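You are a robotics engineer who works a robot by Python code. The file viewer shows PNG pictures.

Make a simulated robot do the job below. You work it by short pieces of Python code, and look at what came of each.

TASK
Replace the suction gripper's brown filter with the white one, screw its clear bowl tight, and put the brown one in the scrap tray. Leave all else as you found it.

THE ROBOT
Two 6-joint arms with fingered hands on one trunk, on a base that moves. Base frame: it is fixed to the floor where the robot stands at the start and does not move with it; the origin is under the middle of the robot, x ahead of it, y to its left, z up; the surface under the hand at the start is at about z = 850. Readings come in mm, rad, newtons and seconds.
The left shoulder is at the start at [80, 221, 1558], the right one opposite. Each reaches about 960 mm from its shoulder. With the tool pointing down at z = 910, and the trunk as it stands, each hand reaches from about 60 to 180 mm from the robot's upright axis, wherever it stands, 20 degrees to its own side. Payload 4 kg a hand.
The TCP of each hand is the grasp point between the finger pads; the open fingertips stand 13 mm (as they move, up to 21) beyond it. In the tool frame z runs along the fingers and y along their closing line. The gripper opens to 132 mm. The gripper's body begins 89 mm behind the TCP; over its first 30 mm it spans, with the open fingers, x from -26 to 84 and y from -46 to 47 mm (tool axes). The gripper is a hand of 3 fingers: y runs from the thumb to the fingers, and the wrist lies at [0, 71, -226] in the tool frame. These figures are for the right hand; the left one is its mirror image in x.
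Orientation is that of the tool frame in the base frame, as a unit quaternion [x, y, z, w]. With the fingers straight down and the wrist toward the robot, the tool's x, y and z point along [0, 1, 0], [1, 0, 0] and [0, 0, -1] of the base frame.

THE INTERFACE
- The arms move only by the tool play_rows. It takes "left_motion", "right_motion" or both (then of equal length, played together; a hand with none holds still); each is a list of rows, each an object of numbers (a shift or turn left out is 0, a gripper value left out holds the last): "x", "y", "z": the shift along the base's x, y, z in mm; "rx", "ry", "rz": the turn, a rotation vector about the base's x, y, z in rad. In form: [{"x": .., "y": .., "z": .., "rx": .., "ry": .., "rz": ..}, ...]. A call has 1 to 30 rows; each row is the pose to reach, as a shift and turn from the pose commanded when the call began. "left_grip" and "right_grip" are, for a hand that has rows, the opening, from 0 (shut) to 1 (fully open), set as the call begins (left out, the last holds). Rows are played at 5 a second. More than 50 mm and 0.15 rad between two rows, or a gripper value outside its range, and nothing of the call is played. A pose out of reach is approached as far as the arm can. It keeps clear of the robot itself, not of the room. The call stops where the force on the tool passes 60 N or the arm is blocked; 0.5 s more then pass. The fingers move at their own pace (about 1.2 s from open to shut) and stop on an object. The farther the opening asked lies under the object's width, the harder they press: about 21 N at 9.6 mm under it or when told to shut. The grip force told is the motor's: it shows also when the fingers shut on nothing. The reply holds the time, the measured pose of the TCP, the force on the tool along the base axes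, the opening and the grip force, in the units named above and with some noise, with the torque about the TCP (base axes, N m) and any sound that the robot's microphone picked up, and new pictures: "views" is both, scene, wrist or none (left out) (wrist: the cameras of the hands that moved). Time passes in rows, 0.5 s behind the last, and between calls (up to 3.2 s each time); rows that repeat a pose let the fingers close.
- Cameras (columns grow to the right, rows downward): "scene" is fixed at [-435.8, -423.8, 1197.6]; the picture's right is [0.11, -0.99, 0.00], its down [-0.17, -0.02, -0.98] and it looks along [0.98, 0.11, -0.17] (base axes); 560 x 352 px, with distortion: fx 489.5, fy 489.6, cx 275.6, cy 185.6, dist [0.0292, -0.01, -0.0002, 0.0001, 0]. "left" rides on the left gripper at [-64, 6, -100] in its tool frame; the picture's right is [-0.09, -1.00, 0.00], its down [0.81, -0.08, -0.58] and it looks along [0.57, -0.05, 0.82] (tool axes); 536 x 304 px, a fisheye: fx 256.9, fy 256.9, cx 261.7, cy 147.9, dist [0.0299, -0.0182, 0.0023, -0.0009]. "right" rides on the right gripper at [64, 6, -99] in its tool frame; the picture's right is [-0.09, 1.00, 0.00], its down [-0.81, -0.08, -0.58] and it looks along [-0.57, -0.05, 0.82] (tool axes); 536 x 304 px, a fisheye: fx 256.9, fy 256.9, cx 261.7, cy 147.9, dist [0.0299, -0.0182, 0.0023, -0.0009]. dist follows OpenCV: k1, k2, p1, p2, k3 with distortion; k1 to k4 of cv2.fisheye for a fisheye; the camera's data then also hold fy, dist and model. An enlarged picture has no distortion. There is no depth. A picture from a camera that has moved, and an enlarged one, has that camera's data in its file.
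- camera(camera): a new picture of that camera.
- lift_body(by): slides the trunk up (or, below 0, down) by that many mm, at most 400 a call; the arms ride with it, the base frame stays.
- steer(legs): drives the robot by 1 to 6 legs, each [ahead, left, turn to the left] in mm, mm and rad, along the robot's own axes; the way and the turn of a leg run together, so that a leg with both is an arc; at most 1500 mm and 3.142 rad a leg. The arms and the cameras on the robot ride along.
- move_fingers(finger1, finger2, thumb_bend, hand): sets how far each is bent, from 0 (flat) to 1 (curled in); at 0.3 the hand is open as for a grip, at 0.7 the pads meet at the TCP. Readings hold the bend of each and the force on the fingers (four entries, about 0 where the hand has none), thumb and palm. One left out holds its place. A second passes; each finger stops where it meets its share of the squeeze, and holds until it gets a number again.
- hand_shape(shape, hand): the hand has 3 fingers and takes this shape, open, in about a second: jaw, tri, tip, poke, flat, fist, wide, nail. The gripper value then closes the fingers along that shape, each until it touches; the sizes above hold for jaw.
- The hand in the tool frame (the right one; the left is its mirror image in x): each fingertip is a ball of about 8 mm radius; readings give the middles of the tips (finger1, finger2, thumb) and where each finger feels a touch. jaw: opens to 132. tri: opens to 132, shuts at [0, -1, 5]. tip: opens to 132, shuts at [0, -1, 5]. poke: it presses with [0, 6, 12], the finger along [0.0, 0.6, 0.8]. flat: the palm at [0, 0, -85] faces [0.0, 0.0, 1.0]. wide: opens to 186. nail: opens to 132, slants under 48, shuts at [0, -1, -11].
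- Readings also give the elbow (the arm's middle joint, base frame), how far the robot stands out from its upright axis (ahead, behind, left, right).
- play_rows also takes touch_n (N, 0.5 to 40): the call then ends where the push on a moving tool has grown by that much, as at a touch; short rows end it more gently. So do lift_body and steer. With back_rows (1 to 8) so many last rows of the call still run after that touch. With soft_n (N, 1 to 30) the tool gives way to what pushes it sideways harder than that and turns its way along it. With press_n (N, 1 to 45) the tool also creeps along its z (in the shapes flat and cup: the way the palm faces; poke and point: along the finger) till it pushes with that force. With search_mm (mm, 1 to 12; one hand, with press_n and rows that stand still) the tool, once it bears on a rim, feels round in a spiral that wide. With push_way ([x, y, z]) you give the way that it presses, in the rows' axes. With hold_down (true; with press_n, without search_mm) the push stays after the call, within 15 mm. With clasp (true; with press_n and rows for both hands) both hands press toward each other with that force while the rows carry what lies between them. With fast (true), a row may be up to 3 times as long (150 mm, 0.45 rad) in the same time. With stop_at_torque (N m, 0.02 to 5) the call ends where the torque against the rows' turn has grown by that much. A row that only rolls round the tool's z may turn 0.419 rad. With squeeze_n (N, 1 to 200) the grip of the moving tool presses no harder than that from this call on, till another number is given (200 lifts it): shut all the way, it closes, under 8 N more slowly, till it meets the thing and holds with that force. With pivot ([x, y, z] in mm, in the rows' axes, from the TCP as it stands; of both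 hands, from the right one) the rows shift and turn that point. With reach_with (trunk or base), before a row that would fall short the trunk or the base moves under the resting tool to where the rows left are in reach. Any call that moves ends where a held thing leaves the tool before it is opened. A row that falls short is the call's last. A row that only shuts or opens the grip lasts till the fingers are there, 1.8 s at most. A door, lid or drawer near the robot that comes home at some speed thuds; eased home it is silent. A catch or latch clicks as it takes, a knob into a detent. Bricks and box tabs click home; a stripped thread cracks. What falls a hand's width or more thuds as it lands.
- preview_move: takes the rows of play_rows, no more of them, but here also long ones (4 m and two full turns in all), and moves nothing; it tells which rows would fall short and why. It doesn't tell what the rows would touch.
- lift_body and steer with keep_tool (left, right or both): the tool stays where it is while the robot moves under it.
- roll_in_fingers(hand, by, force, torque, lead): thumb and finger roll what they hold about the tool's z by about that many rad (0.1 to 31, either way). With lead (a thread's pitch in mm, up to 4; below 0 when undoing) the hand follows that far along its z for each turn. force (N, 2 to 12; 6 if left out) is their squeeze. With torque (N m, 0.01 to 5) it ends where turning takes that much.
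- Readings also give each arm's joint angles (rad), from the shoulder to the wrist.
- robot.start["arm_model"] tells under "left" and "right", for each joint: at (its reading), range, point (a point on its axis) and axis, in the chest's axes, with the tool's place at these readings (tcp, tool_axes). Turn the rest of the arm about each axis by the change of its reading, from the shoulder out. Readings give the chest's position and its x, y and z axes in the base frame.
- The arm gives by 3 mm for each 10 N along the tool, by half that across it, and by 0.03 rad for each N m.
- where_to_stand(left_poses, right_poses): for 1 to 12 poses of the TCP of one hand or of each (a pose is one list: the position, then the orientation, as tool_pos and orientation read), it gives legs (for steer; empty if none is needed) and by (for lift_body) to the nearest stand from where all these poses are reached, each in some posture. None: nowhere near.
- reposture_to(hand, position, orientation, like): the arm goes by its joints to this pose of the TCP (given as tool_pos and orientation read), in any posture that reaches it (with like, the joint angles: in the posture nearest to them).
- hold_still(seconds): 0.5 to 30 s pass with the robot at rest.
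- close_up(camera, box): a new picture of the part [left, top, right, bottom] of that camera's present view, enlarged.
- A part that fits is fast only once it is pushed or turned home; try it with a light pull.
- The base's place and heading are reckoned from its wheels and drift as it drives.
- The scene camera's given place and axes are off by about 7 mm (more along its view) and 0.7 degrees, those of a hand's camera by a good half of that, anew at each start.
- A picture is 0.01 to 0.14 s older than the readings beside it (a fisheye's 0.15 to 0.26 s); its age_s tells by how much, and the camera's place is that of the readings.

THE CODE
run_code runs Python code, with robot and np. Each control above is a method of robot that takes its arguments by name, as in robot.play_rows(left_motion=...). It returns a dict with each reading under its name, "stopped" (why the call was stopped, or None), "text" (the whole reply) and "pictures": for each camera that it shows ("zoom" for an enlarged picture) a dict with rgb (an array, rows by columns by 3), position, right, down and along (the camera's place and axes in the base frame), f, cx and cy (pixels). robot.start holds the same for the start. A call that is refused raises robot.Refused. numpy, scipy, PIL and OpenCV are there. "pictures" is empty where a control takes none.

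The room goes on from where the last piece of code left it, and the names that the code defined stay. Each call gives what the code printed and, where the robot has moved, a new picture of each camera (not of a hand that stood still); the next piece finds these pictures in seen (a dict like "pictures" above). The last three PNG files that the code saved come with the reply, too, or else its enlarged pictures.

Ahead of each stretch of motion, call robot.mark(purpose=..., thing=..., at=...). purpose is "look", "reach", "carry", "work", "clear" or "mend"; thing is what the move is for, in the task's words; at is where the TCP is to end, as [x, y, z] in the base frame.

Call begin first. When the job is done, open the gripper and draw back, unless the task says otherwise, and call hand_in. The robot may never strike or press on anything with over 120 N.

Request:
begin()

```text
The code runs in /workdir/runs/start0.
time: 0.0
left_tool_pos: [600.3, 220.2, 943.4]
left_orientation: [0.707, 0.708, 0.001, -0.001]
left_force: [-0.2, -0.9, -0.2]
left_wrist_torque: [-0.03, -0.01, 0.03]
left_grip_width: 131.8
left_grip_force: 0.0
left_shape: jaw
left_bend: [0.3, 0.3, 0.3]
left_finger forces: [0.1, 0.1, 0.0, 0.0, 0.2, 0.1]
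left_fingertips: [[-11.7, 74.9, 4.6], [12.3, 74.2, 5.0], [0.0, -75.1, 4.3]]
left_joint angles: [0.0, 0.681, 0.0, 0.642, 0.0, -2.018, 0.002]
left_elbow: [345.4, 217.7, 1287.8]
right_tool_pos: [223.3, -620.9, 942.2]
right_orientation: [0.707, 0.707, -0.001, -0.002]
right_force: [-0.5, -0.2, 0.4]
right_wrist_torque: [0.02, -0.01, 0.02]
right_grip_width: 131.7
right_grip_force: 0.1
right_shape: jaw
right_bend: [0.3, 0.3, 0.3]
right_finger forces: [0.1, 0.0, 0.0, 0.1, 0.0, 0.1]
right_fingertips: [[12.1, 73.7, 5.1], [-12.1, 74.1, 5.1], [0.3, -75.0, 4.3]]
right_joint angles: [1.087, 0.194, 0.0, 1.403, -0.642, -1.895, -1.204]
right_elbow: [127.9, -313.4, 1199.4]
trunk travel left (down, up): [-811.0, 29.0]
robot x, y, heading: [-2.7, -0.2, 0.003]
stands out: [725.0, 290.0, 291.0, 672.0]
chest position: [4.3, -2.1, 1559.3]
chest axes: [[1.0, 0.0, -0.0024], [0.0, 1.0, 0.0009], [0.0024, -0.0009, 1.0]]
at 0 s; pictures: scene, right, left
```

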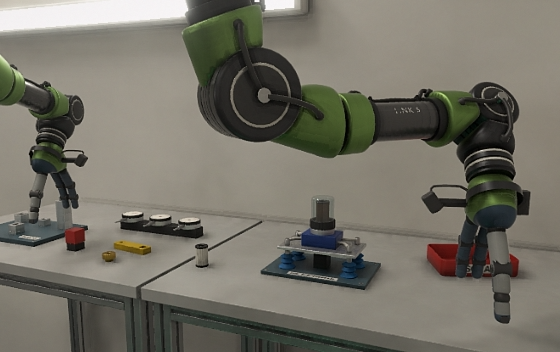

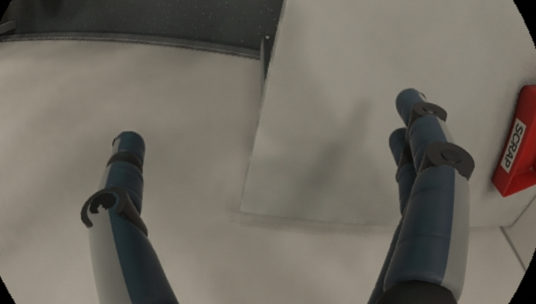

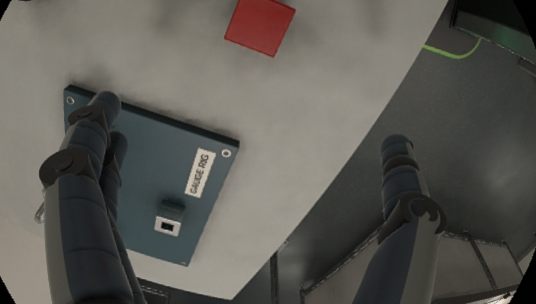

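```python
from PIL import Image
import cv2
print(robot.start.keys())
for k,v in robot.start['pictures'].items():
    print(k,{a:(b if a!='rgb' else b.shape) for a,b in v.items()})
def zoom(cam,box,name):
    r=robot.close_up(camera=cam,box=box)
    p=r['pictures']['zoom']
    Image.fromarray(p['rgb']).save(name)
    print({a:(b if a!='rgb' else b.shape) for a,b in p.items()})
    return p
z1=zoom('scene',[250,180,390,300],'z1.png')
z2=zoom('scene',[160,225,240,285],'z2.png')
z3=zoom('scene',[290,185,360,255],'z3.png')
print(robot.start['arm_model'])
```

```text
dict_keys(['stopped', 'text', 'time', 'left_tool_pos', 'left_orientation', 'left_force', 'left_wrist_torque', 'left_grip_width', 'left_grip_force', 'left_shape', 'left_bend', 'left_finger forces', 'left_fingertips', 'left_joint angles', 'left_elbow', 'right_tool_pos', 'right_orientation', 'right_force', 'right_wrist_torque', 'right_grip_width', 'right_grip_force', 'right_shape', 'right_bend', 'right_finger forces', 'right_fingertips', 'right_joint angles', 'right_elbow', 'trunk travel left (down, up)', 'robot x, y, heading', 'stands out', 'chest position', 'chest axes', 'pictures', 'arm_model'])
scene {'position': array([-435.8, -423.8, 1197.6]), 'right': array([ 0.1067, -0.9943,  0.    ]), 'down': array([-0.1728, -0.0185, -0.9848]), 'along': array([ 0.9792,  0.1051, -0.1738]), 'f': 489.5, 'cx': 275.6, 'cy': 185.6, 'fy': 489.6, 'dist': array([ 0.0292, -0.01  , -0.0002,  0.0001,  0.    ]), 'model': 'radial', 'age_s': 0.107, 'rgb': (352, 560, 3)}
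right {'position': array([ 227.8, -558.7, 1041. ]), 'right': array([ 9.957e-01, -9.310e-02, -7.000e-04]), 'down': array([-0.0758, -0.815 ,  0.5744]), 'along': array([-0.0541, -0.5719, -0.8186]), 'f': 256.9, 'cx': 261.7, 'cy': 147.9, 'fy': 256.9, 'dist': array([ 0.0299, -0.0182,  0.0023, -0.0009]), 'model': 'fisheye', 'age_s': 0.201, 'rgb': (304, 536, 3)}
left {'position': array([ 606.8,  157.1, 1041.7]), 'right': array([-9.956e-01, -9.390e-02, -8.000e-04]), 'down': array([-0.0773,  0.8137,  0.576 ]), 'along': array([-0.0534,  0.5735, -0.8174]), 'f': 256.9, 'cx': 261.7, 'cy': 147.9, 'fy': 256.9, 'dist': array([ 0.0299, -0.0182,  0.0023, -0.0009]), 'model': 'fisheye', 'age_s': 0.196, 'rgb': (304, 536, 3)}
{'position': array([-435.8, -423.8, 1197.6]), 'right': array([ 0.1067, -0.9943,  0.    ]), 'down': array([-0.1728, -0.0185, -0.9848]), 'along': array([ 0.9792,  0.1051, -0.1738]), 'f': 1430.7, 'cx': 150.5, 'cy': 16.2, 'age_s': 0.107, 'rgb': (350, 560, 3)}
{'position': array([-435.8, -423.8, 1197.6]), 'right': array([ 0.1067, -0.9943,  0.    ]), 'down': array([-0.1728, -0.0185, -0.9848]), 'along': array([ 0.9792,  0.1051, -0.1738]), 'f': 2857.4, 'cx': 720.5, 'cy': -229.7, 'age_s': 0.107, 'rgb': (350, 560, 3)}
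{'position': array([-435.8, -423.8, 1197.6]), 'right': array([ 0.1067, -0.9943,  0.    ]), 'down': array([-0.1728, -0.0185, -0.9848]), 'along': array([ 0.9792,  0.1051, -0.1738]), 'f': 2449.7, 'cx': 33.0, 'cy': 2.8, 'age_s': 0.107, 'rgb': (350, 560, 3)}
{'left': {'at': [-0.00017, 0.67998, 0.0, 0.64298, -0.00017, -2.01743, 0.00122], 'range': [[-1.8675, 1.8675], [-1.15192, 2.16421], [0.0, 0.0], [0.03491, 2.56563], [-2.86234, 2.86234], [-2.00713, 2.00713], [-3.00197, 3.00197]], 'point': [[76.0, 222.4, 103.7], [76.2, 222.3, 0.1], [147.2, 222.2, -87.2], [342.2, 222.0, -267.0], [439.1, 221.9, -330.4], [664.7, 221.8, -386.8], [620.1, 221.8, -440.7]], 'axis': [[-0.0024, 0.0009, 1.0], [-0.0002, -1.0, 0.0009], [0.0, 0.0, 0.0], [-0.0002, -1.0, 0.0009], [-0.9701, 0.0004, 0.2429], [-0.0002, -1.0, 0.0007], [0.638, 0.0005, 0.77]], 'slides': [False, False, False, False, False, False, False], 'tcp': [595.4, 221.8, -612.9], 'tool_axes': [[-0.0007, 1.0, 0.0], [1.0, 0.0007, 0.0062], [0.0062, 0.0, -1.0]]}, 'right': {'at': [1.08664, 0.19321, 0.0, 1.40342, -0.64246, -1.8949, -1.20358], 'range': [[-1.8675, 1.8675], [-1.15192, 2.16421], [0.0, 0.0], [0.03491, 2.56563], [-2.86234, 2.86234], [-2.00713, 2.00713], [-3.00197, 3.00197]], 'point': [[76.0, -219.3, 104.1], [76.2, -219.4, 0.5], [86.5, -238.6, -109.8], [127.9, -316.4, -360.0], [179.4, -414.1, -394.9], [287.6, -619.9, -388.4], [242.8, -619.9, -442.2]], 'axis': [[0.0024, -0.0009, -1.0], [-0.885, -0.4655, -0.0017], [0.0, 0.0, 0.0], [-0.885, -0.4655, -0.0017], [0.4653, -0.8847, 0.0278], [-0.7173, -0.3585, 0.5975], [-0.6398, -0.0007, -0.7685]], 'slides': [False, False, False, False, False, False, False], 'tcp': [217.8, -620.1, -614.3], 'tool_axes': [[-0.0001, 1.0, -0.0009], [1.0, 0.0001, 0.0039], [0.0039, -0.0009, -1.0]]}}
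at 0 s; pictures: z1.png, z2.png, z3.png
```

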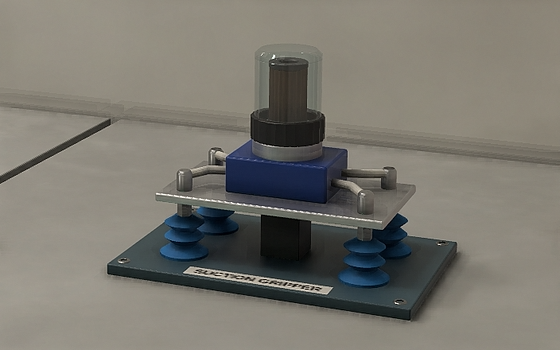

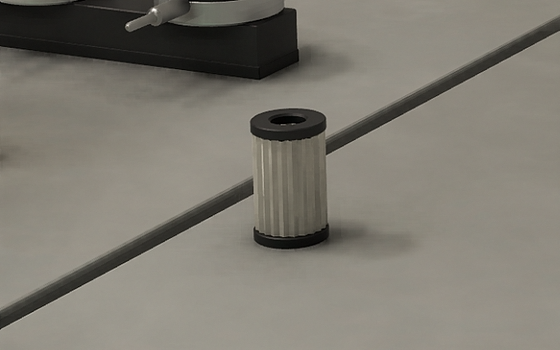

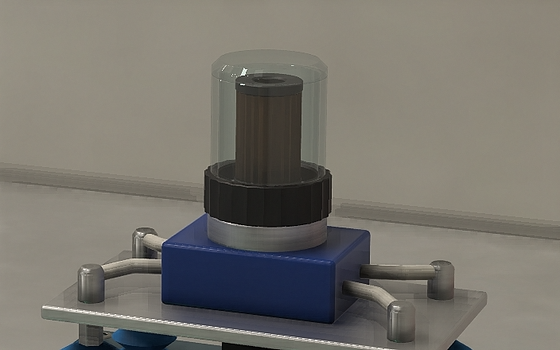

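```python
def ray(p,u,v):
    if 'dist' in p:
        K=np.array([[p['f'],0,p['cx']],[0,p['fy'],p['cy']],[0,0,1]])
        pt=np.array([[[u,v]]],float)
        if p['model']=='fisheye': xy=cv2.fisheye.undistortPoints(pt,K,np.array(p['dist']))[0,0]
        else: xy=cv2.undistortPoints(pt,K,np.array(p['dist']))[0,0]
    else: xy=[(u-p['cx'])/p['f'],(v-p['cy'])/p['f']]
    d=xy[0]*np.array(p['right'])+xy[1]*np.array(p['down'])+np.array(p['along'])
    return np.array(p['position']),d/np.linalg.norm(d)
def onz(p,u,v,z):
    o,d=ray(p,u,v); return o+d*(z-o[2])/d[2]
def proj(p,P):
    P=np.atleast_2d(np.array(P,float))-np.array(p['position'])
    c=np.stack([P@p['right'],P@p['down'],P@p['along']],1)
    if 'dist' in p:
        K=np.array([[p['f'],0,p['cx']],[0,p['fy'],p['cy']],[0,0,1]])
        if p['model']=='fisheye': return cv2.fisheye.projectPoints(c[None],np.zeros(3),np.zeros(3),K,np.array(p['dist']))[0][0]
        return cv2.projectPoints(c,np.zeros(3),np.zeros(3),K,np.array(p['dist']))[0][:,0]
    return np.stack([p['cx']+p['f']*c[:,0]/c[:,2],p['cy']+p['f']*c[:,1]/c[:,2]],1)
S=robot.start['pictures']['scene']
print('white base',onz(z2,291,238,850))
for n,(u,v) in dict(FL=(107,274),FR=(411,320),BR=(457,251)).items(): print(n,onz(z1,u,v,850))
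for n,(u,v) in dict(tray=(470,270),edge1=(141,290),edge2=(400,340),e3=(0,265),back1=(261,221),back2=(560,255)).items(): print(n,onz(S,u,v,850))
z4=zoom('scene',[410,220,550,330],'z4.png')
z5=zoom('scene',[0,180,280,352],'z5.png')
z6=zoom('scene',[280,180,560,352],'z6.png')
```

```text
white base [ 534.26259796 -162.8070079   850.        ]
FL [ 499.1937494  -293.17477127  850.        ]
FR [ 437.41646812 -496.30294784  850.        ]
BR [ 573.25415962 -538.77424406  850.        ]
tray [ 569.96814645 -718.85699306  850.        ]
edge1 [392.70641315 -84.76012085 850.        ]
edge2 [ 249.22878512 -533.37764864  850.        ]
e3 [497.31563228 263.85350749 850.        ]
back1 [ 931.24907841 -234.51054776  850.        ]
back2 [ 695.76567748 -947.03344112  850.        ]
{'position': array([-435.8, -423.8, 1197.6]), 'right': array([ 0.1067, -0.9943,  0.    ]), 'down': array([-0.1728, -0.0185, -0.9848]), 'along': array([ 0.9792,  0.1051, -0.1738]), 'f': 1563.1, 'cx': -368.2, 'cy': -109.2, 'age_s': 0.107, 'rgb': (350, 560, 3)}
{'position': array([-435.8, -423.8, 1197.6]), 'right': array([ 0.1067, -0.9943,  0.    ]), 'down': array([-0.1728, -0.0185, -0.9848]), 'along': array([ 0.9792,  0.1051, -0.1738]), 'f': 986.8, 'cx': 551.1, 'cy': 13.3, 'age_s': 0.107, 'rgb': (350, 560, 3)}
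{'position': array([-435.8, -423.8, 1197.6]), 'right': array([ 0.1067, -0.9943,  0.    ]), 'down': array([-0.1728, -0.0185, -0.9848]), 'along': array([ 0.9792,  0.1051, -0.1738]), 'f': 987.6, 'cx': -9.0, 'cy': 13.3, 'age_s': 0.107, 'rgb': (350, 560, 3)}
at 0 s; pictures: z4.png, z5.png, z6.png
```

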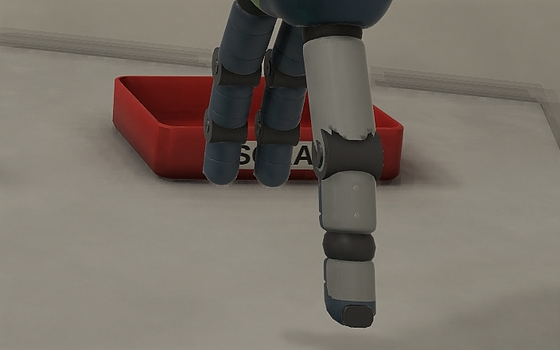

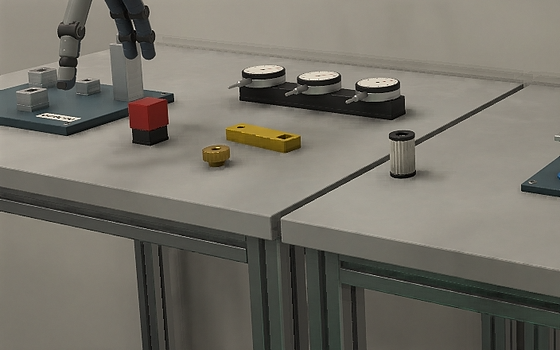

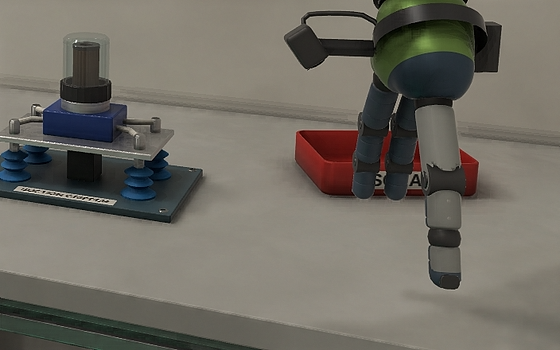

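```python
def atxy(p,u,v,xy):
    o,d=ray(p,u,v)
    n=np.array([xy[0]-o[0],xy[1]-o[1],0]);n/=np.linalg.norm(n)
    t=((np.array([xy[0],xy[1],0])-o)@n)/(d@n)
    return o+t*d
c=(536,-416)
for n,(u,v) in dict(bowltop=(268,58),bowlL=(210,80),bowlR=(327,80),collTL=(204,174),collTR=(332,175),collBL=(205,211),collBR=(332,213),neckL=(210,238),neckR=(327,240),ftop=(269,79),fL=(236,82),fR=(303,82)).items(): print(n,atxy(z3,u,v,c).round(1))
w=(534,-163)
for n,(u,v) in dict(top=(288,120),L=(251,122),R=(326,121),bL=(254,238),bR=(329,237),hL=(269,120),hR=(307,120)).items(): print(n,atxy(z2,u,v,w).round(1))
for n,(u,v,z) in dict(tFL=(160,182,850),tFR=(398,182,850),tFLtop=(160,128,880),tFRtop=(402,124,880),tBL=(115,77,880)).items(): print(n,onz(z4,u,v,z).round(1))
R=robot.start['pictures']['right']
print(onz(R,503,196,850),onz(R,493,180,850),onz(R,524,86,850))
z7=zoom('scene',[300,190,348,240],'z7.png')
z8=zoom('right',[430,60,536,220],'z8.png')
Image.fromarray(S['rgb']).resize((1680,1056),Image.LANCZOS).save('s.png')
```

```text
bowltop [ 536.  -414.6 1004.3]
bowlL [ 535.8 -391.5  994.8]
bowlR [ 536.2 -438.4  995.8]
collTL [ 535.8 -389.5  955.7]
collTR [ 536.2 -441.2  956.6]
collBL [ 535.8 -390.1  940.2]
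collBR [ 536.2 -441.5  940.7]
neckL [ 535.8 -392.3  928.9]
neckR [ 536.2 -439.8  929.3]
ftop [ 536.  -415.2  995.7]
fL [ 535.9 -401.9  994.2]
fR [ 536.1 -428.8  994.8]
top [ 534.  -163.   894.6]
L [ 530.6 -150.3  894.4]
R [ 537.5 -176.   893.5]
bL [ 530.5 -150.1  850.8]
bR [ 537.5 -176.1  849.7]
hL [ 532.2 -156.4  894.9]
hR [ 535.7 -169.5  894.2]
tFL [ 520.7 -651.8  850. ]
tFR [ 536.5 -799.1  850. ]
tFLtop [ 536.  -653.4  880. ]
tFRtop [ 560.4 -807.6  880. ]
tBL [ 646.  -646.9  880. ]
[ 595.13567584 -822.97226223  850.        ] [ 537.58024372 -778.14146662  850.        ] [ 522.91248702 -633.63017567  850.        ]
{'position': array([-435.8, -423.8, 1197.6]), 'right': array([ 0.1067, -0.9943,  0.    ]), 'down': array([-0.1728, -0.0185, -0.9848]), 'along': array([ 0.9792,  0.1051, -0.1738]), 'f': 3427.9, 'cx': -58.9, 'cy': -30.9, 'age_s': 0.107, 'rgb': (350, 560, 3)}
{'position': array([ 227.8, -558.7, 1041. ]), 'right': array([ 9.957e-01, -9.310e-02, -7.000e-04]), 'down': array([-0.0758, -0.815 ,  0.5744]), 'along': array([-0.0541, -0.5719, -0.8186]), 'f': 465.3, 'cx': -353.4, 'cy': 296.6, 'age_s': 0.201, 'rgb': (536, 536, 3)}
at 0 s; pictures: z7.png, z8.png, s.png
```

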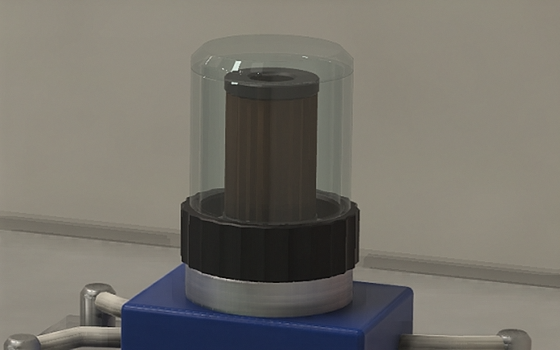

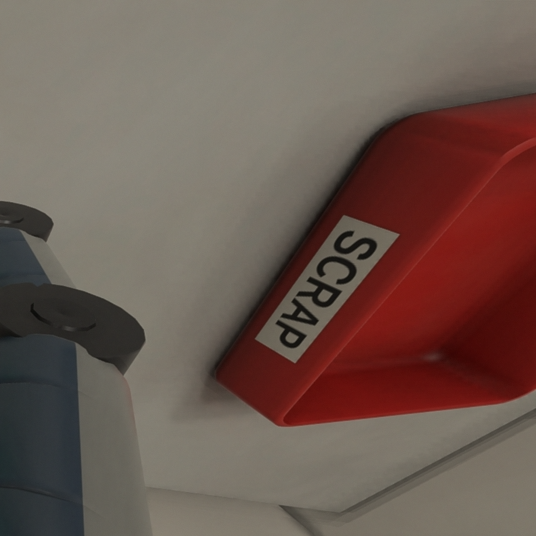

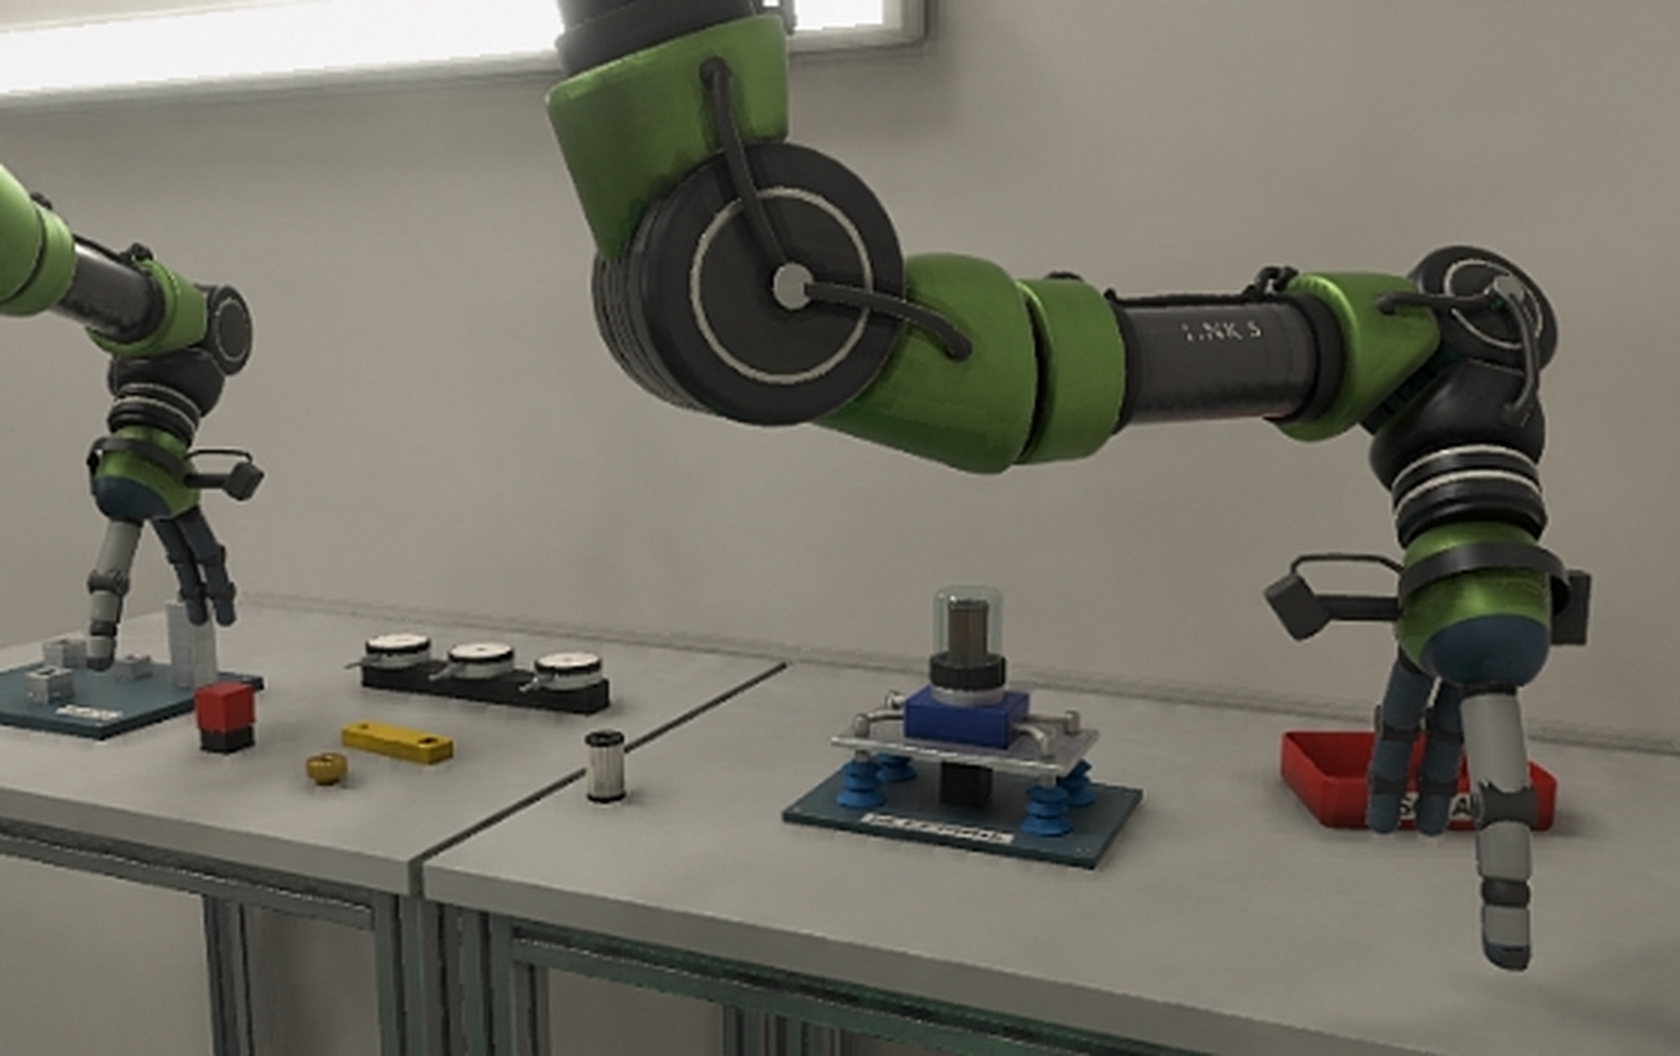

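```python
from scipy.spatial.transform import Rotation as Ro
from scipy.optimize import least_squares
AM=robot.start['arm_model']
CH=np.array(robot.start['chest position']);CA=np.array(robot.start['chest axes'])
def fk(q,h='right',ch=None):
    m=AM[h];Rm=np.eye(3);t=np.zeros(3)
    for i in range(7):
        a=np.array(m['axis'][i]);
        if np.linalg.norm(a)<.5: continue
        a=a/np.linalg.norm(a);p=np.array(m['point'][i])
        Ri=Ro.from_rotvec(a*(q[i]-m['at'][i])).as_matrix()
        t=t+Rm@(p-Ri@p);Rm=Rm@Ri
    P=Rm@np.array(m['tcp'])+t;T=Rm@np.array(m['tool_axes']).T
    return (CH if ch is None else ch)+CA.T@P,CA.T@T
print(fk(robot.start['right_joint angles']))
R0=np.array([[0,1,0],[1,0,0],[0,0,-1.]]).T
def Ry(yaw): return Ro.from_rotvec([0,0,yaw]).as_matrix()@R0
idx=[0,1,3,4,5,6]
def ik(P,Rm,q0,h='right',ch=None):
    rg=np.array(AM[h]['range'])[idx]
    def f(x):
        q=np.zeros(7);q[idx]=x;p,T=fk(q,h,ch)
        return np.r_[p-P,200*Ro.from_matrix(T@Rm.T).as_rotvec()]
    x0=np.clip(np.array(q0)[idx],rg[:,0]+1e-3,rg[:,1]-1e-3)
    s=least_squares(f,x0,bounds=(rg[:,0],rg[:,1]))
    q=np.zeros(7);q[idx]=s.x
    return q,np.linalg.norm(s.fun)
np.set_printoptions(precision=2,suppress=True,linewidth=160)
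for sgn in (1,-1):
    q=np.array(robot.start['right_joint angles'])
    for d in range(0,221,20):
        q,e=ik(np.array([536,-416,953.]),Ry(np.radians(sgn*d)),q)
        print(sgn*d,q,round(e,1))
```

```text
(array([ 220.74181806, -621.92718951,  944.09425658]), array([[-1.65548912e-05,  1.00000840e+00,  2.04337023e-03],
       [ 1.00000079e+00,  1.04195754e-05,  2.27369673e-04],
       [ 2.27729659e-04,  2.04346315e-03, -1.00000918e+00]]))
0 [ 0.36  0.64  0.    0.7  -0.25 -2.01 -0.4 ] 18.6
20 [ 0.32  0.5   0.    0.97 -0.46 -2.01 -0.75] 2.8
40 [ 0.28  0.43  0.    1.09 -0.6  -1.89 -1.07] 0.0
60 [ 0.27  0.36  0.    1.2  -0.68 -1.72 -1.36] 0.0
80 [ 0.26  0.28  0.    1.31 -0.7  -1.53 -1.65] 0.0
100 [ 0.27  0.22  0.    1.4  -0.64 -1.32 -1.95] 0.0
120 [ 0.31  0.16  0.    1.47 -0.5  -1.13 -2.3 ] 0.0
140 [ 0.36  0.12  0.    1.52 -0.26 -0.99 -2.73] 0.0
160 [ 0.35  0.11  0.    1.53 -0.14 -0.93 -3.  ] 26.3
180 [ 0.25  0.07  0.    1.53 -0.26 -0.85 -3.  ] 85.7
200 [ 0.16  0.    0.    1.51 -0.44 -0.67 -3.  ] 141.7
220 [ 0.11 -0.09  0.    1.43 -0.73 -0.31 -3.  ] 190.5
0 [ 0.36  0.64  0.    0.7  -0.25 -2.01 -0.4 ] 18.6
-20 [ 0.4   0.72  0.    0.54 -0.03 -2.01 -0.05] 20.8
-40 [ 0.44  0.68  0.    0.62  0.18 -2.01  0.28] 20.0
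-60 [ 0.48  0.53  0.    0.91  0.4  -2.01  0.65] 9.6
-80 [ 0.51  0.45  0.    1.05  0.56 -1.94  0.97] 0.0
-100 [ 0.54  0.38  0.    1.16  0.66 -1.78  1.27] 0.0
-120 [ 0.55  0.31  0.    1.27  0.7  -1.59  1.56] 0.0
-140 [ 0.54  0.24  0.    1.37  0.67 -1.39  1.85] 0.0
-160 [ 0.51  0.18  0.    1.45  0.55 -1.19  2.19] 0.0
-180 [ 0.47  0.13  0.    1.51  0.35 -1.02  2.59] 0.0
-200 [ 0.43  0.11  0.    1.53  0.1  -0.95  3.  ] 7.5
-220 [ 0.52  0.09  0.    1.53  0.22 -0.88  3.  ] 67.4
at 0 s; pictures: none, as the robot has not moved
```

```python
def span(P,ch,lo=-200,hi=170,st=10):
    q=np.array([.4,.2,0,1.4,0,-1,2.8]);out=[]
    for d in range(lo,hi,st):
        q,e=ik(np.array(P,float),Ry(np.radians(d)),q,ch=ch)
        out.append('#' if e<.5 else ('+' if e<5 else '.'))
    return ''.join(out)
for dx,dy,dz in [(0,0,0),(0,0,29),(-15,0,29),(-30,0,29),(0,-100,29),(-50,-100,29),(-50,-200,29),(0,-100,0),(0,0,-100)]:
    ch=CH+[dx,dy,dz]
    print((dx,dy,dz),'bowl',span([536,-416,953],ch),'tray',span([570,-690,890],ch),'white',span([534,-163,885],ch))
def quat(Rm): return Ro.from_matrix(Rm).as_quat().tolist()
print(robot.where_to_stand(right_poses=[[536,-416,953]+quat(Ry(1.5)),[570,-690,890]+quat(Ry(2.0)),[534,-163,885]+quat(Ry(1.5))])['text'])
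print(robot.preview_move(right_motion=[dict(x=570-223,y=-690+621,z=890-942,rz=2.0)])['text'])
print(robot.preview_move(right_motion=[dict(x=536-223,y=-416+621,z=953-942,rz=a) for a in (0,-.4,-.8,-1.2,-1.6,-2,-2.4,-2.8,-3.2)])['text'])
```

```text
(0, 0, 0) bowl .#############........+#############. tray ..................................... white ....#################################
(0, 0, 29) bowl .################++#################. tray ..................................... white ...+#################################
(-15, 0, 29) bowl .###################################. tray ..................................... white ...+################+++#+............
(-30, 0, 29) bowl .####################+............... tray ..................................... white ...+#############+......+#+..........
(0, -100, 29) bowl ..#############+.......############## tray ++..............................+##.. white .....##############++...++#+.........
(-50, -100, 29) bowl ..################################### tray ..................................... white ....+#########+...............++.....
(-50, -200, 29) bowl ...################################## tray ###+............................#++.. white ...................................+.
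(0, -100, 0) bowl ..############..........+############ tray ####.........................++...... white .....################################
(0, 0, -100) bowl .##########...............##########. tray ###+........................+#....... white ....###########............+#########
legs: [[75.0, 0.0, 0.0]]
by: -100.0
right hand would fall short: row 1 (row 1: the arm is stretched; short by 56.0 mm and 0.297 rad; the last pose is in reach with the trunk moved by -200.0 mm; with reach_with the robot looks for a place from which the rows are in reach)
right fingertips at the last pose, as now bent (base frame): [[527.0, -628.0, 886.0], [548.0, -618.0, 886.0], [600.0, -758.0, 887.0]]
right hand would fall short: row 1, 2, 3, 4, 5, 6, 7, 8, 9 (row 1: joint 5 at its end (1 is at the shoulder); short by 287.0 mm and 0.0 rad; another posture of the arm reaches the last pose; with reach_with the robot looks for a place from which the rows are in reach)
right fingertips at the last pose, as now bent (base frame): [[460.0, -424.0, 949.0], [461.0, -400.0, 949.0], [609.0, -420.0, 950.0]]
at 0 s; pictures: scene
```

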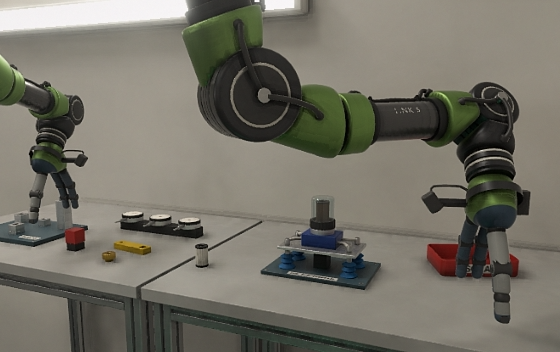

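```python
from PIL import ImageDraw
def pose(r,h='right'): return np.array(r[h+'_tool_pos'],float),Ro.from_quat(r[h+'_orientation']).as_matrix()
def tips(r,h='right'):
    p,T=pose(r,h);return p+np.array(r[h+'_fingertips'])@T.T
def zo(cam,box):
    return robot.close_up(camera=cam,box=box)['pictures']['zoom']
def show(p,name,pts=(),sc=2,lines=(),gam=1.0):
    a=p['rgb']
    if gam!=1: a=(255*(a/255.)**gam).astype(np.uint8)
    im=Image.fromarray(a).resize((a.shape[1]*sc,a.shape[0]*sc),Image.BICUBIC);d=ImageDraw.Draw(im)
    for P in pts:
        u,v=(proj(p,P)[0]+.5)*sc-.5;d.line([u-5,v,u+5,v],fill=(255,255,0));d.line([u,v-5,u,v+5],fill=(255,255,0))
    for L in lines:
        for u,v in (proj(p,L)+.5)*sc-.5: d.point([u,v],fill=(0,255,0))
    im.save(name)
zr=zo('scene',[440,250,530,330]);zl=zo('scene',[15,185,95,235])
tr=tips(robot.start);tl=tips(robot.start,'left')
show(zr,'a.png',tr,gam=.7);show(zl,'b.png',tl,gam=.7)
print(tr,proj(zr,tr)*2,tl,proj(zl,tl)*2,zr['f'],zl['f'],sep='\n')
print('red',onz(z5,150,142,850),atxy(z5,150,101,onz(z5,150,142,850)))
```

```text
[[ 296.98 -608.79  936.8 ]
 [ 297.38 -632.99  936.77]
 [ 148.28 -620.59  938.22]]
[[248.78 211.14]
 [393.03 215.78]
 [593.05 578.7 ]]
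[[675.22 208.62 938.77]
 [674.48 232.62 938.43]
 [525.2  220.11 939.1 ]]
[[714.72 301.75]
 [582.15 301.35]
 [130.8  508.1 ]]
2150.6
3439.5
red [614.56 159.1  850.  ] [616.12 156.29 898.96]
at 0 s; pictures: a.png, b.png
```

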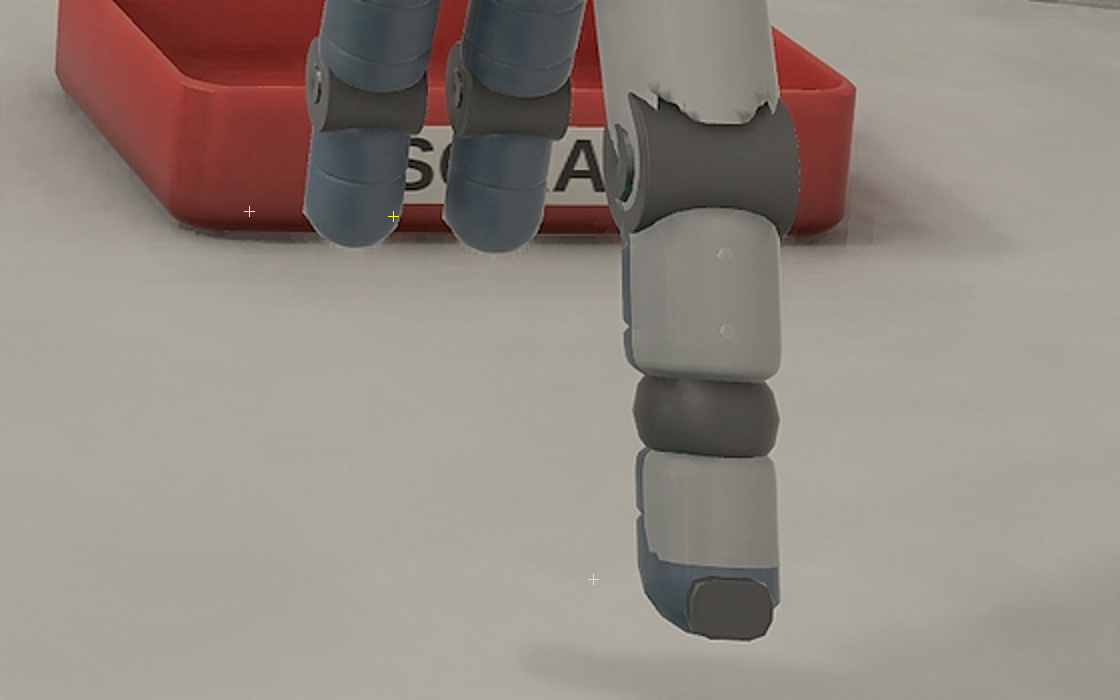

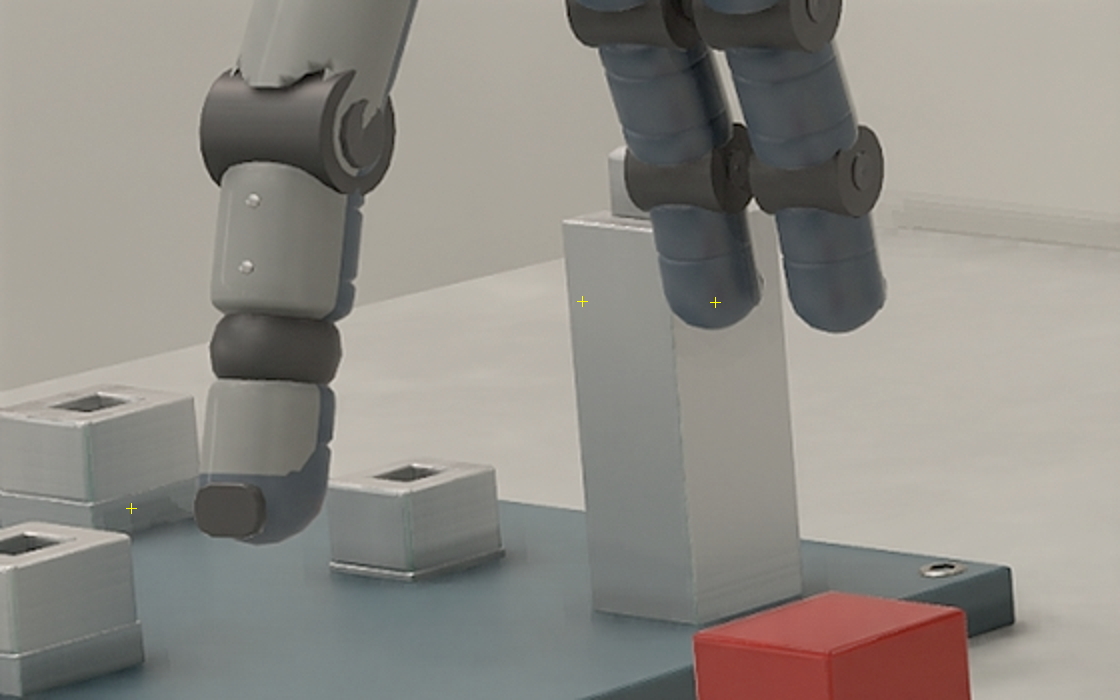

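```python
def corr(p,x):
    q=dict(p);Rm=Ro.from_rotvec(x[:3]).as_matrix()
    for k in('right','down','along'): q[k]=Rm@np.array(p[k])
    q['position']=np.array(p['position'])+x[3:6];return q
OBS=[(zr,tr[0],(354/2,200/2)),(zr,tr[1],(494/2,205/2)),(zr,tr[2],(710/2,572/2)),(zl,tl[0],(835/2,283/2)),(zl,tl[1],(712/2,280/2)),(zl,tl[2],(264/2,488/2))]
def fitS():
    def f(x):
        r=[(proj(corr(p,x),P)[0]-uv)/p['f']*np.linalg.norm(P-p['position'])/1.0 for p,P,uv in OBS]
        return np.r_[np.concatenate(r),x[:3]/.012,x[3:]/7]
    s=least_squares(f,np.zeros(6),x_scale=[.01]*3+[5]*3);print(s.x[:3]*57.3,s.x[3:],s.fun);return s.x
XS=fitS()
C=lambda p:corr(p,XS)
W=onz(C(z2),291,238,850);print('white',W)
cs=[onz(C(z1),u,v,850) for u,v in[(107,274),(411,320),(457,251)]];print(cs,(cs[0]+cs[2])/2)
c=(cs[0]+cs[2])/2
for n,(u,v) in dict(bowltop=(268,58),collTL=(204,174),collTR=(332,175),collBL=(205,211),collBR=(332,213),ftop=(269,79)).items(): print(n,atxy(C(z3),u,v,c).round(1))
for n,(u,v,z) in dict(tFL=(160,182,850),tFR=(398,182,850),tFLtop=(160,128,878),tFRtop=(402,124,878),tBL=(115,77,878)).items(): print(n,onz(C(z4),u,v,z).round(1))
for n,(u,v) in dict(edge1=(141,290),edge2=(400,340)).items(): print(n,onz(C(S),u,v,850))
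```

```text
[0.17 0.18 0.67] [ 2.6   6.35 -1.14] [-0.7   0.03  0.48 -0.    0.04 -0.03  0.83 -0.22 -0.81  0.29  0.04 -0.06  0.25  0.27  0.98  0.37  0.91 -0.16]
white [ 523.13 -146.76  850.  ]
[array([ 489.17, -276.36,  850.  ]), array([ 429.36, -477.95,  850.  ]), array([ 562.48, -518.19,  850.  ])] [ 525.82 -397.27  850.  ]
bowltop [ 525.8 -396.6 1002.6]
collTL [ 525.3 -371.6  954.6]
collTR [ 526.4 -422.7  955.3]
collBL [ 525.3 -372.2  939.2]
collBR [ 526.4 -423.   939.6]
ftop [ 525.8 -397.1  994. ]
tFL [ 511.4 -630.2  850. ]
tFR [ 527.4 -774.7  850. ]
tFLtop [ 531.3 -632.7  878. ]
tFRtop [ 555.6 -784.6  878. ]
tBL [ 639.1 -624.8  878. ]
edge1 [383.68 -70.44 850.  ]
edge2 [ 244.79 -516.9   850.  ]
at 0 s; pictures: none, as the robot has not moved
```

```python
def rowsfrom(p0,T0,poses):
    out=[]
    for P,Rm in poses:
        d=np.array(P)-p0;rv=Ro.from_matrix(Rm@T0.T).as_rotvec()
        out.append(dict(x=d[0],y=d[1],z=d[2],rx=rv[0],ry=rv[1],rz=rv[2]))
    return out
p0,T0=pose(robot.start)
for dx in(-50,-60,-70,-80):
    ch=CH+[dx,-195,29]
    q,e=ik(np.array([526,-397,951.]),Ry(0),[0,.7,0,.6,0,-1.9,0],ch=ch);q2,e2=ik(np.array([526,-397,962.]),Ry(0),[0,.7,0,.6,0,-1.9,0],ch=ch)
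    print(dx,q,round(e,1),q2,round(e2,1))
    print('   bowl',span([526,-397,953],ch),'tray',span([565,-690,890],ch),'white',span([523,-147,885],ch))
off=np.array([65,195,-29.])
B=np.array([526,-397,953.])+off
rows=[dict(x=300,y=150,z=100,rz=1.2),dict(x=B[0]-p0[0],y=B[1]-p0[1],z=B[2]-p0[2],rz=1.2)]+[dict(x=B[0]-p0[0],y=B[1]-p0[1],z=B[2]-p0[2],rz=a) for a in np.arange(.9,-3.0,-.3)]
print(robot.preview_move(right_motion=rows)['text'])
```

```text
-50 [-0.03  0.61  0.    0.69  0.02 -2.    0.04] 0.0 [-0.03  0.64  0.    0.66  0.02 -2.01  0.04] 7.2
   bowl ...#################+################ tray ###+...........................+#+... white ...................................+.
-60 [-0.03  0.67  0.    0.59  0.02 -1.95  0.03] 0.0 [-0.03  0.65  0.    0.66  0.02 -2.01  0.04] 0.7
   bowl ...################################## tray ##+.............................+##+. white ...................................#.
-70 [-0.03  0.75  0.    0.43  0.02 -1.88  0.03] 0.0 [-0.03  0.71  0.    0.56  0.02 -1.96  0.03] 0.0
   bowl ...################################## tray ++................................++. white +...................................+
-80 [-0.03  0.86  0.    0.21  0.02 -1.76  0.03] 2.5 [-0.03  0.8   0.    0.37  0.02 -1.87  0.03] 0.0
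   bowl ...################+++##+............ tray ..................................... white ++..................................+
every row is in reach
right fingertips at the last pose, as now bent (base frame): [[527.0, -245.0, 919.0], [517.0, -223.0, 919.0], [657.0, -170.0, 920.0]]
at 0 s; pictures: scene
```

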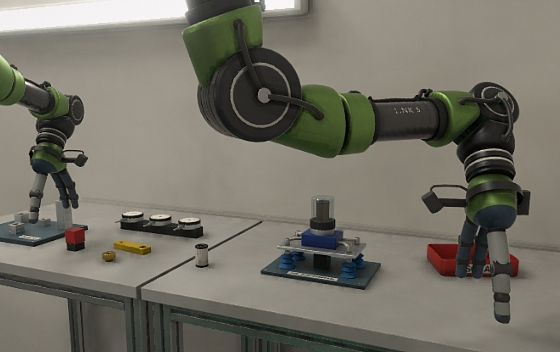

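```python
print('wall foot',[onz(R,u,v,0).round() for u,v in[(30,38),(130,38),(240,54)]])
print('bench corner',onz(R,241,212,850),onz(R,400,226,850),onz(R,280,10,850))
for d in[(-50,-160,0),(-55,-150,0),(-60,-170,0)]:
    ch=CH+d
    print(d,'bowl',span([526,-397,953],ch,lo=-180,hi=181),'filt',span([526,-397,1040],ch,lo=-180,hi=181))
    def sp2(P):
        o=''
        for a in range(-180,181,10):
            best=min(ik(np.array(P,float),Ry(np.radians(a)),[0,.5,0,.9,0,-1.4,s],ch=ch)[1] for s in(-2,2))
            o+='#' if best<.5 else '.'
        return o
    print('   tray',sp2([570,-695,890]),'white',sp2([523,-147,885]))
```

```text
wall foot [array([-965., -487.,    0.]), array([-348., -662.,    0.]), array([ 114., -812.,    0.])]
bench corner [ 183.65 -778.06  850.  ] [ 390.77 -839.08  850.  ] [ 239.15 -574.78  850.  ]
(-50, -160, 0) bowl .#############........+#############. filt .##########..............+##########.
   tray #.............................###.### white #############................########
(-55, -150, 0) bowl .#############........##############. filt .##########..........................
   tray ...............................##.##. white ##.##########................########
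(-60, -170, 0) bowl .#############+.......##############. filt .##########..........................
   tray #.............................###.### white ###.########..................#######
at 0 s; pictures: none, as the robot has not moved
```

```python
from scipy.spatial.transform import Slerp
from scipy.interpolate import CubicSpline, PchipInterpolator
CMD=[np.array(robot.start['right_tool_pos'],float),R0.copy()]
LAST=[robot.start]
def yawof(T): return np.degrees(np.arctan2(T[1,1],T[0,1]))
def rep(r):
    p,T=pose(r);LAST[0]=r
    print('t',r['time'],'stop',r['stopped'],'| p',p,'yaw %.1f'%yawof(T),'z-ax',(T[:,2]*57.3)[:2],'F',r['right_force'],'M',r['right_wrist_torque'],'w',r['right_grip_width'],'gf',r['right_grip_force'])
    print('   tips',r['right_fingertips'],'ff',r['right_finger forces'],'q',r['right_joint angles'],'chest',r['chest position'])
    for l in r['text'].split('\n'):
        if not l.startswith(('left_','right_','time','trunk','robot x','stands','chest')) and l.strip(): print('   >',l)
def path(wps,vmax=40,wmax=.13,nmin=3,ease=True):
    # wps: list of (x,y,z,yaw deg); smooth curve from the commanded pose
    y0=yawof(CMD[1])
    A=np.array([np.r_[CMD[0],y0]]+[np.array(w,float) for w in wps])
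    cost=lambda D:np.maximum(np.linalg.norm(D[:,:3],axis=1)/vmax,np.abs(np.radians(D[:,3]))/wmax)
    s=np.r_[0,np.cumsum(np.maximum(cost(np.diff(A,axis=0)),1e-3))]
    f=PchipInterpolator(s,A);D=f(np.linspace(0,s[-1],400));L=np.r_[0,np.cumsum(cost(np.diff(D,axis=0))+1e-9)]
    n=max(nmin,int(np.ceil(L[-1]+(2 if ease else 0))))
    w=np.ones(n)
    if ease and n>=5: w[0]=w[-1]=.35;w[1]=w[-2]=.7
    elif ease: w[0]=w[-1]=.6
    u=np.cumsum(w)/w.sum()*L[-1]
    O=np.stack([np.interp(u,L,D[:,k]) for k in range(4)],1)
    return [(o[:3],Ry(np.radians(o[3]))) for o in O]
def prev(ps): print(len(ps),robot.preview_move(right_motion=rowsfrom(CMD[0],CMD[1],ps))['text'])
def play(ps,**k):
    r=robot.play_rows(right_motion=rowsfrom(CMD[0],CMD[1],ps),**k)
    if r['stopped'] is None: CMD[0],CMD[1]=np.array(ps[-1][0],float),ps[-1][1]
    else: CMD[0],CMD[1]=pose(r)
    rep(r);return r
ps=path([(350,-530,1020,42),(505,-405,1065,80)])
for P,T in ps[-1:]:
    for d in[(0,0,0),(-25,-80,0),(-50,-160,0)]: print(ik(P,T,[.3,.3,0,1.3,-.6,-1.6,-1.5],ch=CH+d))
t=robot.preview_move(right_motion=rowsfrom(CMD[0],CMD[1],ps))['text'];print(len(ps),t)
if t.startswith('every row'):
    robot.mark(purpose='reach',thing='clear bowl',at=[505,-405,1065])
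    r=play(ps,right_grip=0.62)
```

```text
(array([ 0.26,  0.22,  0.  ,  1.72, -0.72, -1.8 , -1.87]), np.float64(2.5666567404780186e-13))
(array([ 0.07,  0.25,  0.  ,  1.68, -0.74, -1.91, -1.73]), np.float64(2.842003434075207e-13))
(array([-0.09,  0.32,  0.  ,  1.58, -0.75, -1.99, -1.59]), np.float64(3.880689418391382e-13))
13 every row is in reach
right fingertips at the last pose, as now bent (base frame): [[504.0, -330.0, 1060.0], [528.0, -334.0, 1060.0], [490.0, -479.0, 1061.0]]
t 3.8 stop None | p [ 504.  -404.9 1066.6] yaw 79.7 z-ax [-0.21  0.25] F [0.0, -0.9, 0.2] M [-0.01, -0.04, 0.03] w 82.6 gf 0.1
   tips [[11.4, 48.6, 6.6], [-12.6, 49.3, 5.1], [0.3, -48.8, 5.4]] ff [0.0, 0.1, 0.0, 0.0, 0.1, 0.0] q [0.26, 0.215, 0.0, 1.742, -0.716, -1.813, -1.881] chest [5.2, 0.7, 1558.4]
   > right joints allow a turn about the tool's z of: [0.349, -1.222]
at 4 s; pictures: scene, right
```

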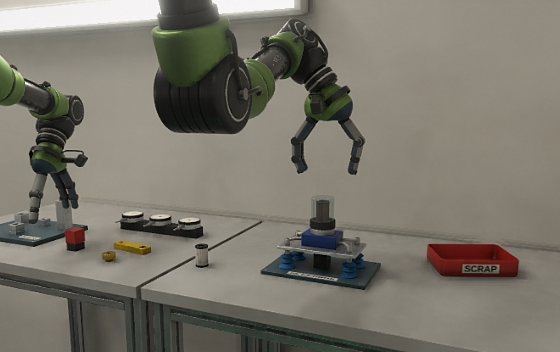

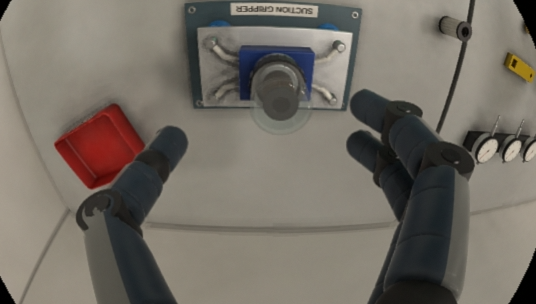

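```python
H1=robot.camera(camera='right')['pictures']['right']
h1a=zo('right',[180,0,370,140]);h1b=zo('right',[420,0,490,55]);h1c=zo('right',[240,45,320,140])
s1=zo('scene',[280,130,375,240])
r1=LAST[0]
show(h1a,'a.png',[[526,-397,1003],[526,-397,955],[526,-397,925]],gam=.7)
show(h1c,'b.png',[[526,-397,1003],[526,-397,955],[526,-397,925]],gam=.7)
show(C(s1),'c.png',tips(r1),gam=.7)
print(H1['position'],h1a['rgb'].shape,h1a['f'],h1c['f'],h1b['f'],proj(C(s1),tips(r1))*2)
print([onz(H1,u,v,880).round() for u,v in[(55,143),(116,103),(146,148),(92,189)]])
```

```text
[ 441.7 -388.7 1165.9] (536, 536, 3) 614.1 1345.6 753.3 [[391.43 250.46]
 [408.28 235.18]
 [718.58 255.45]]
[array([ 530., -772.,  880.]), array([ 511., -608.,  880.]), array([ 590., -602.,  880.]), array([ 639., -763.,  880.])]
at 4 s; pictures: a.png, b.png, c.png
```

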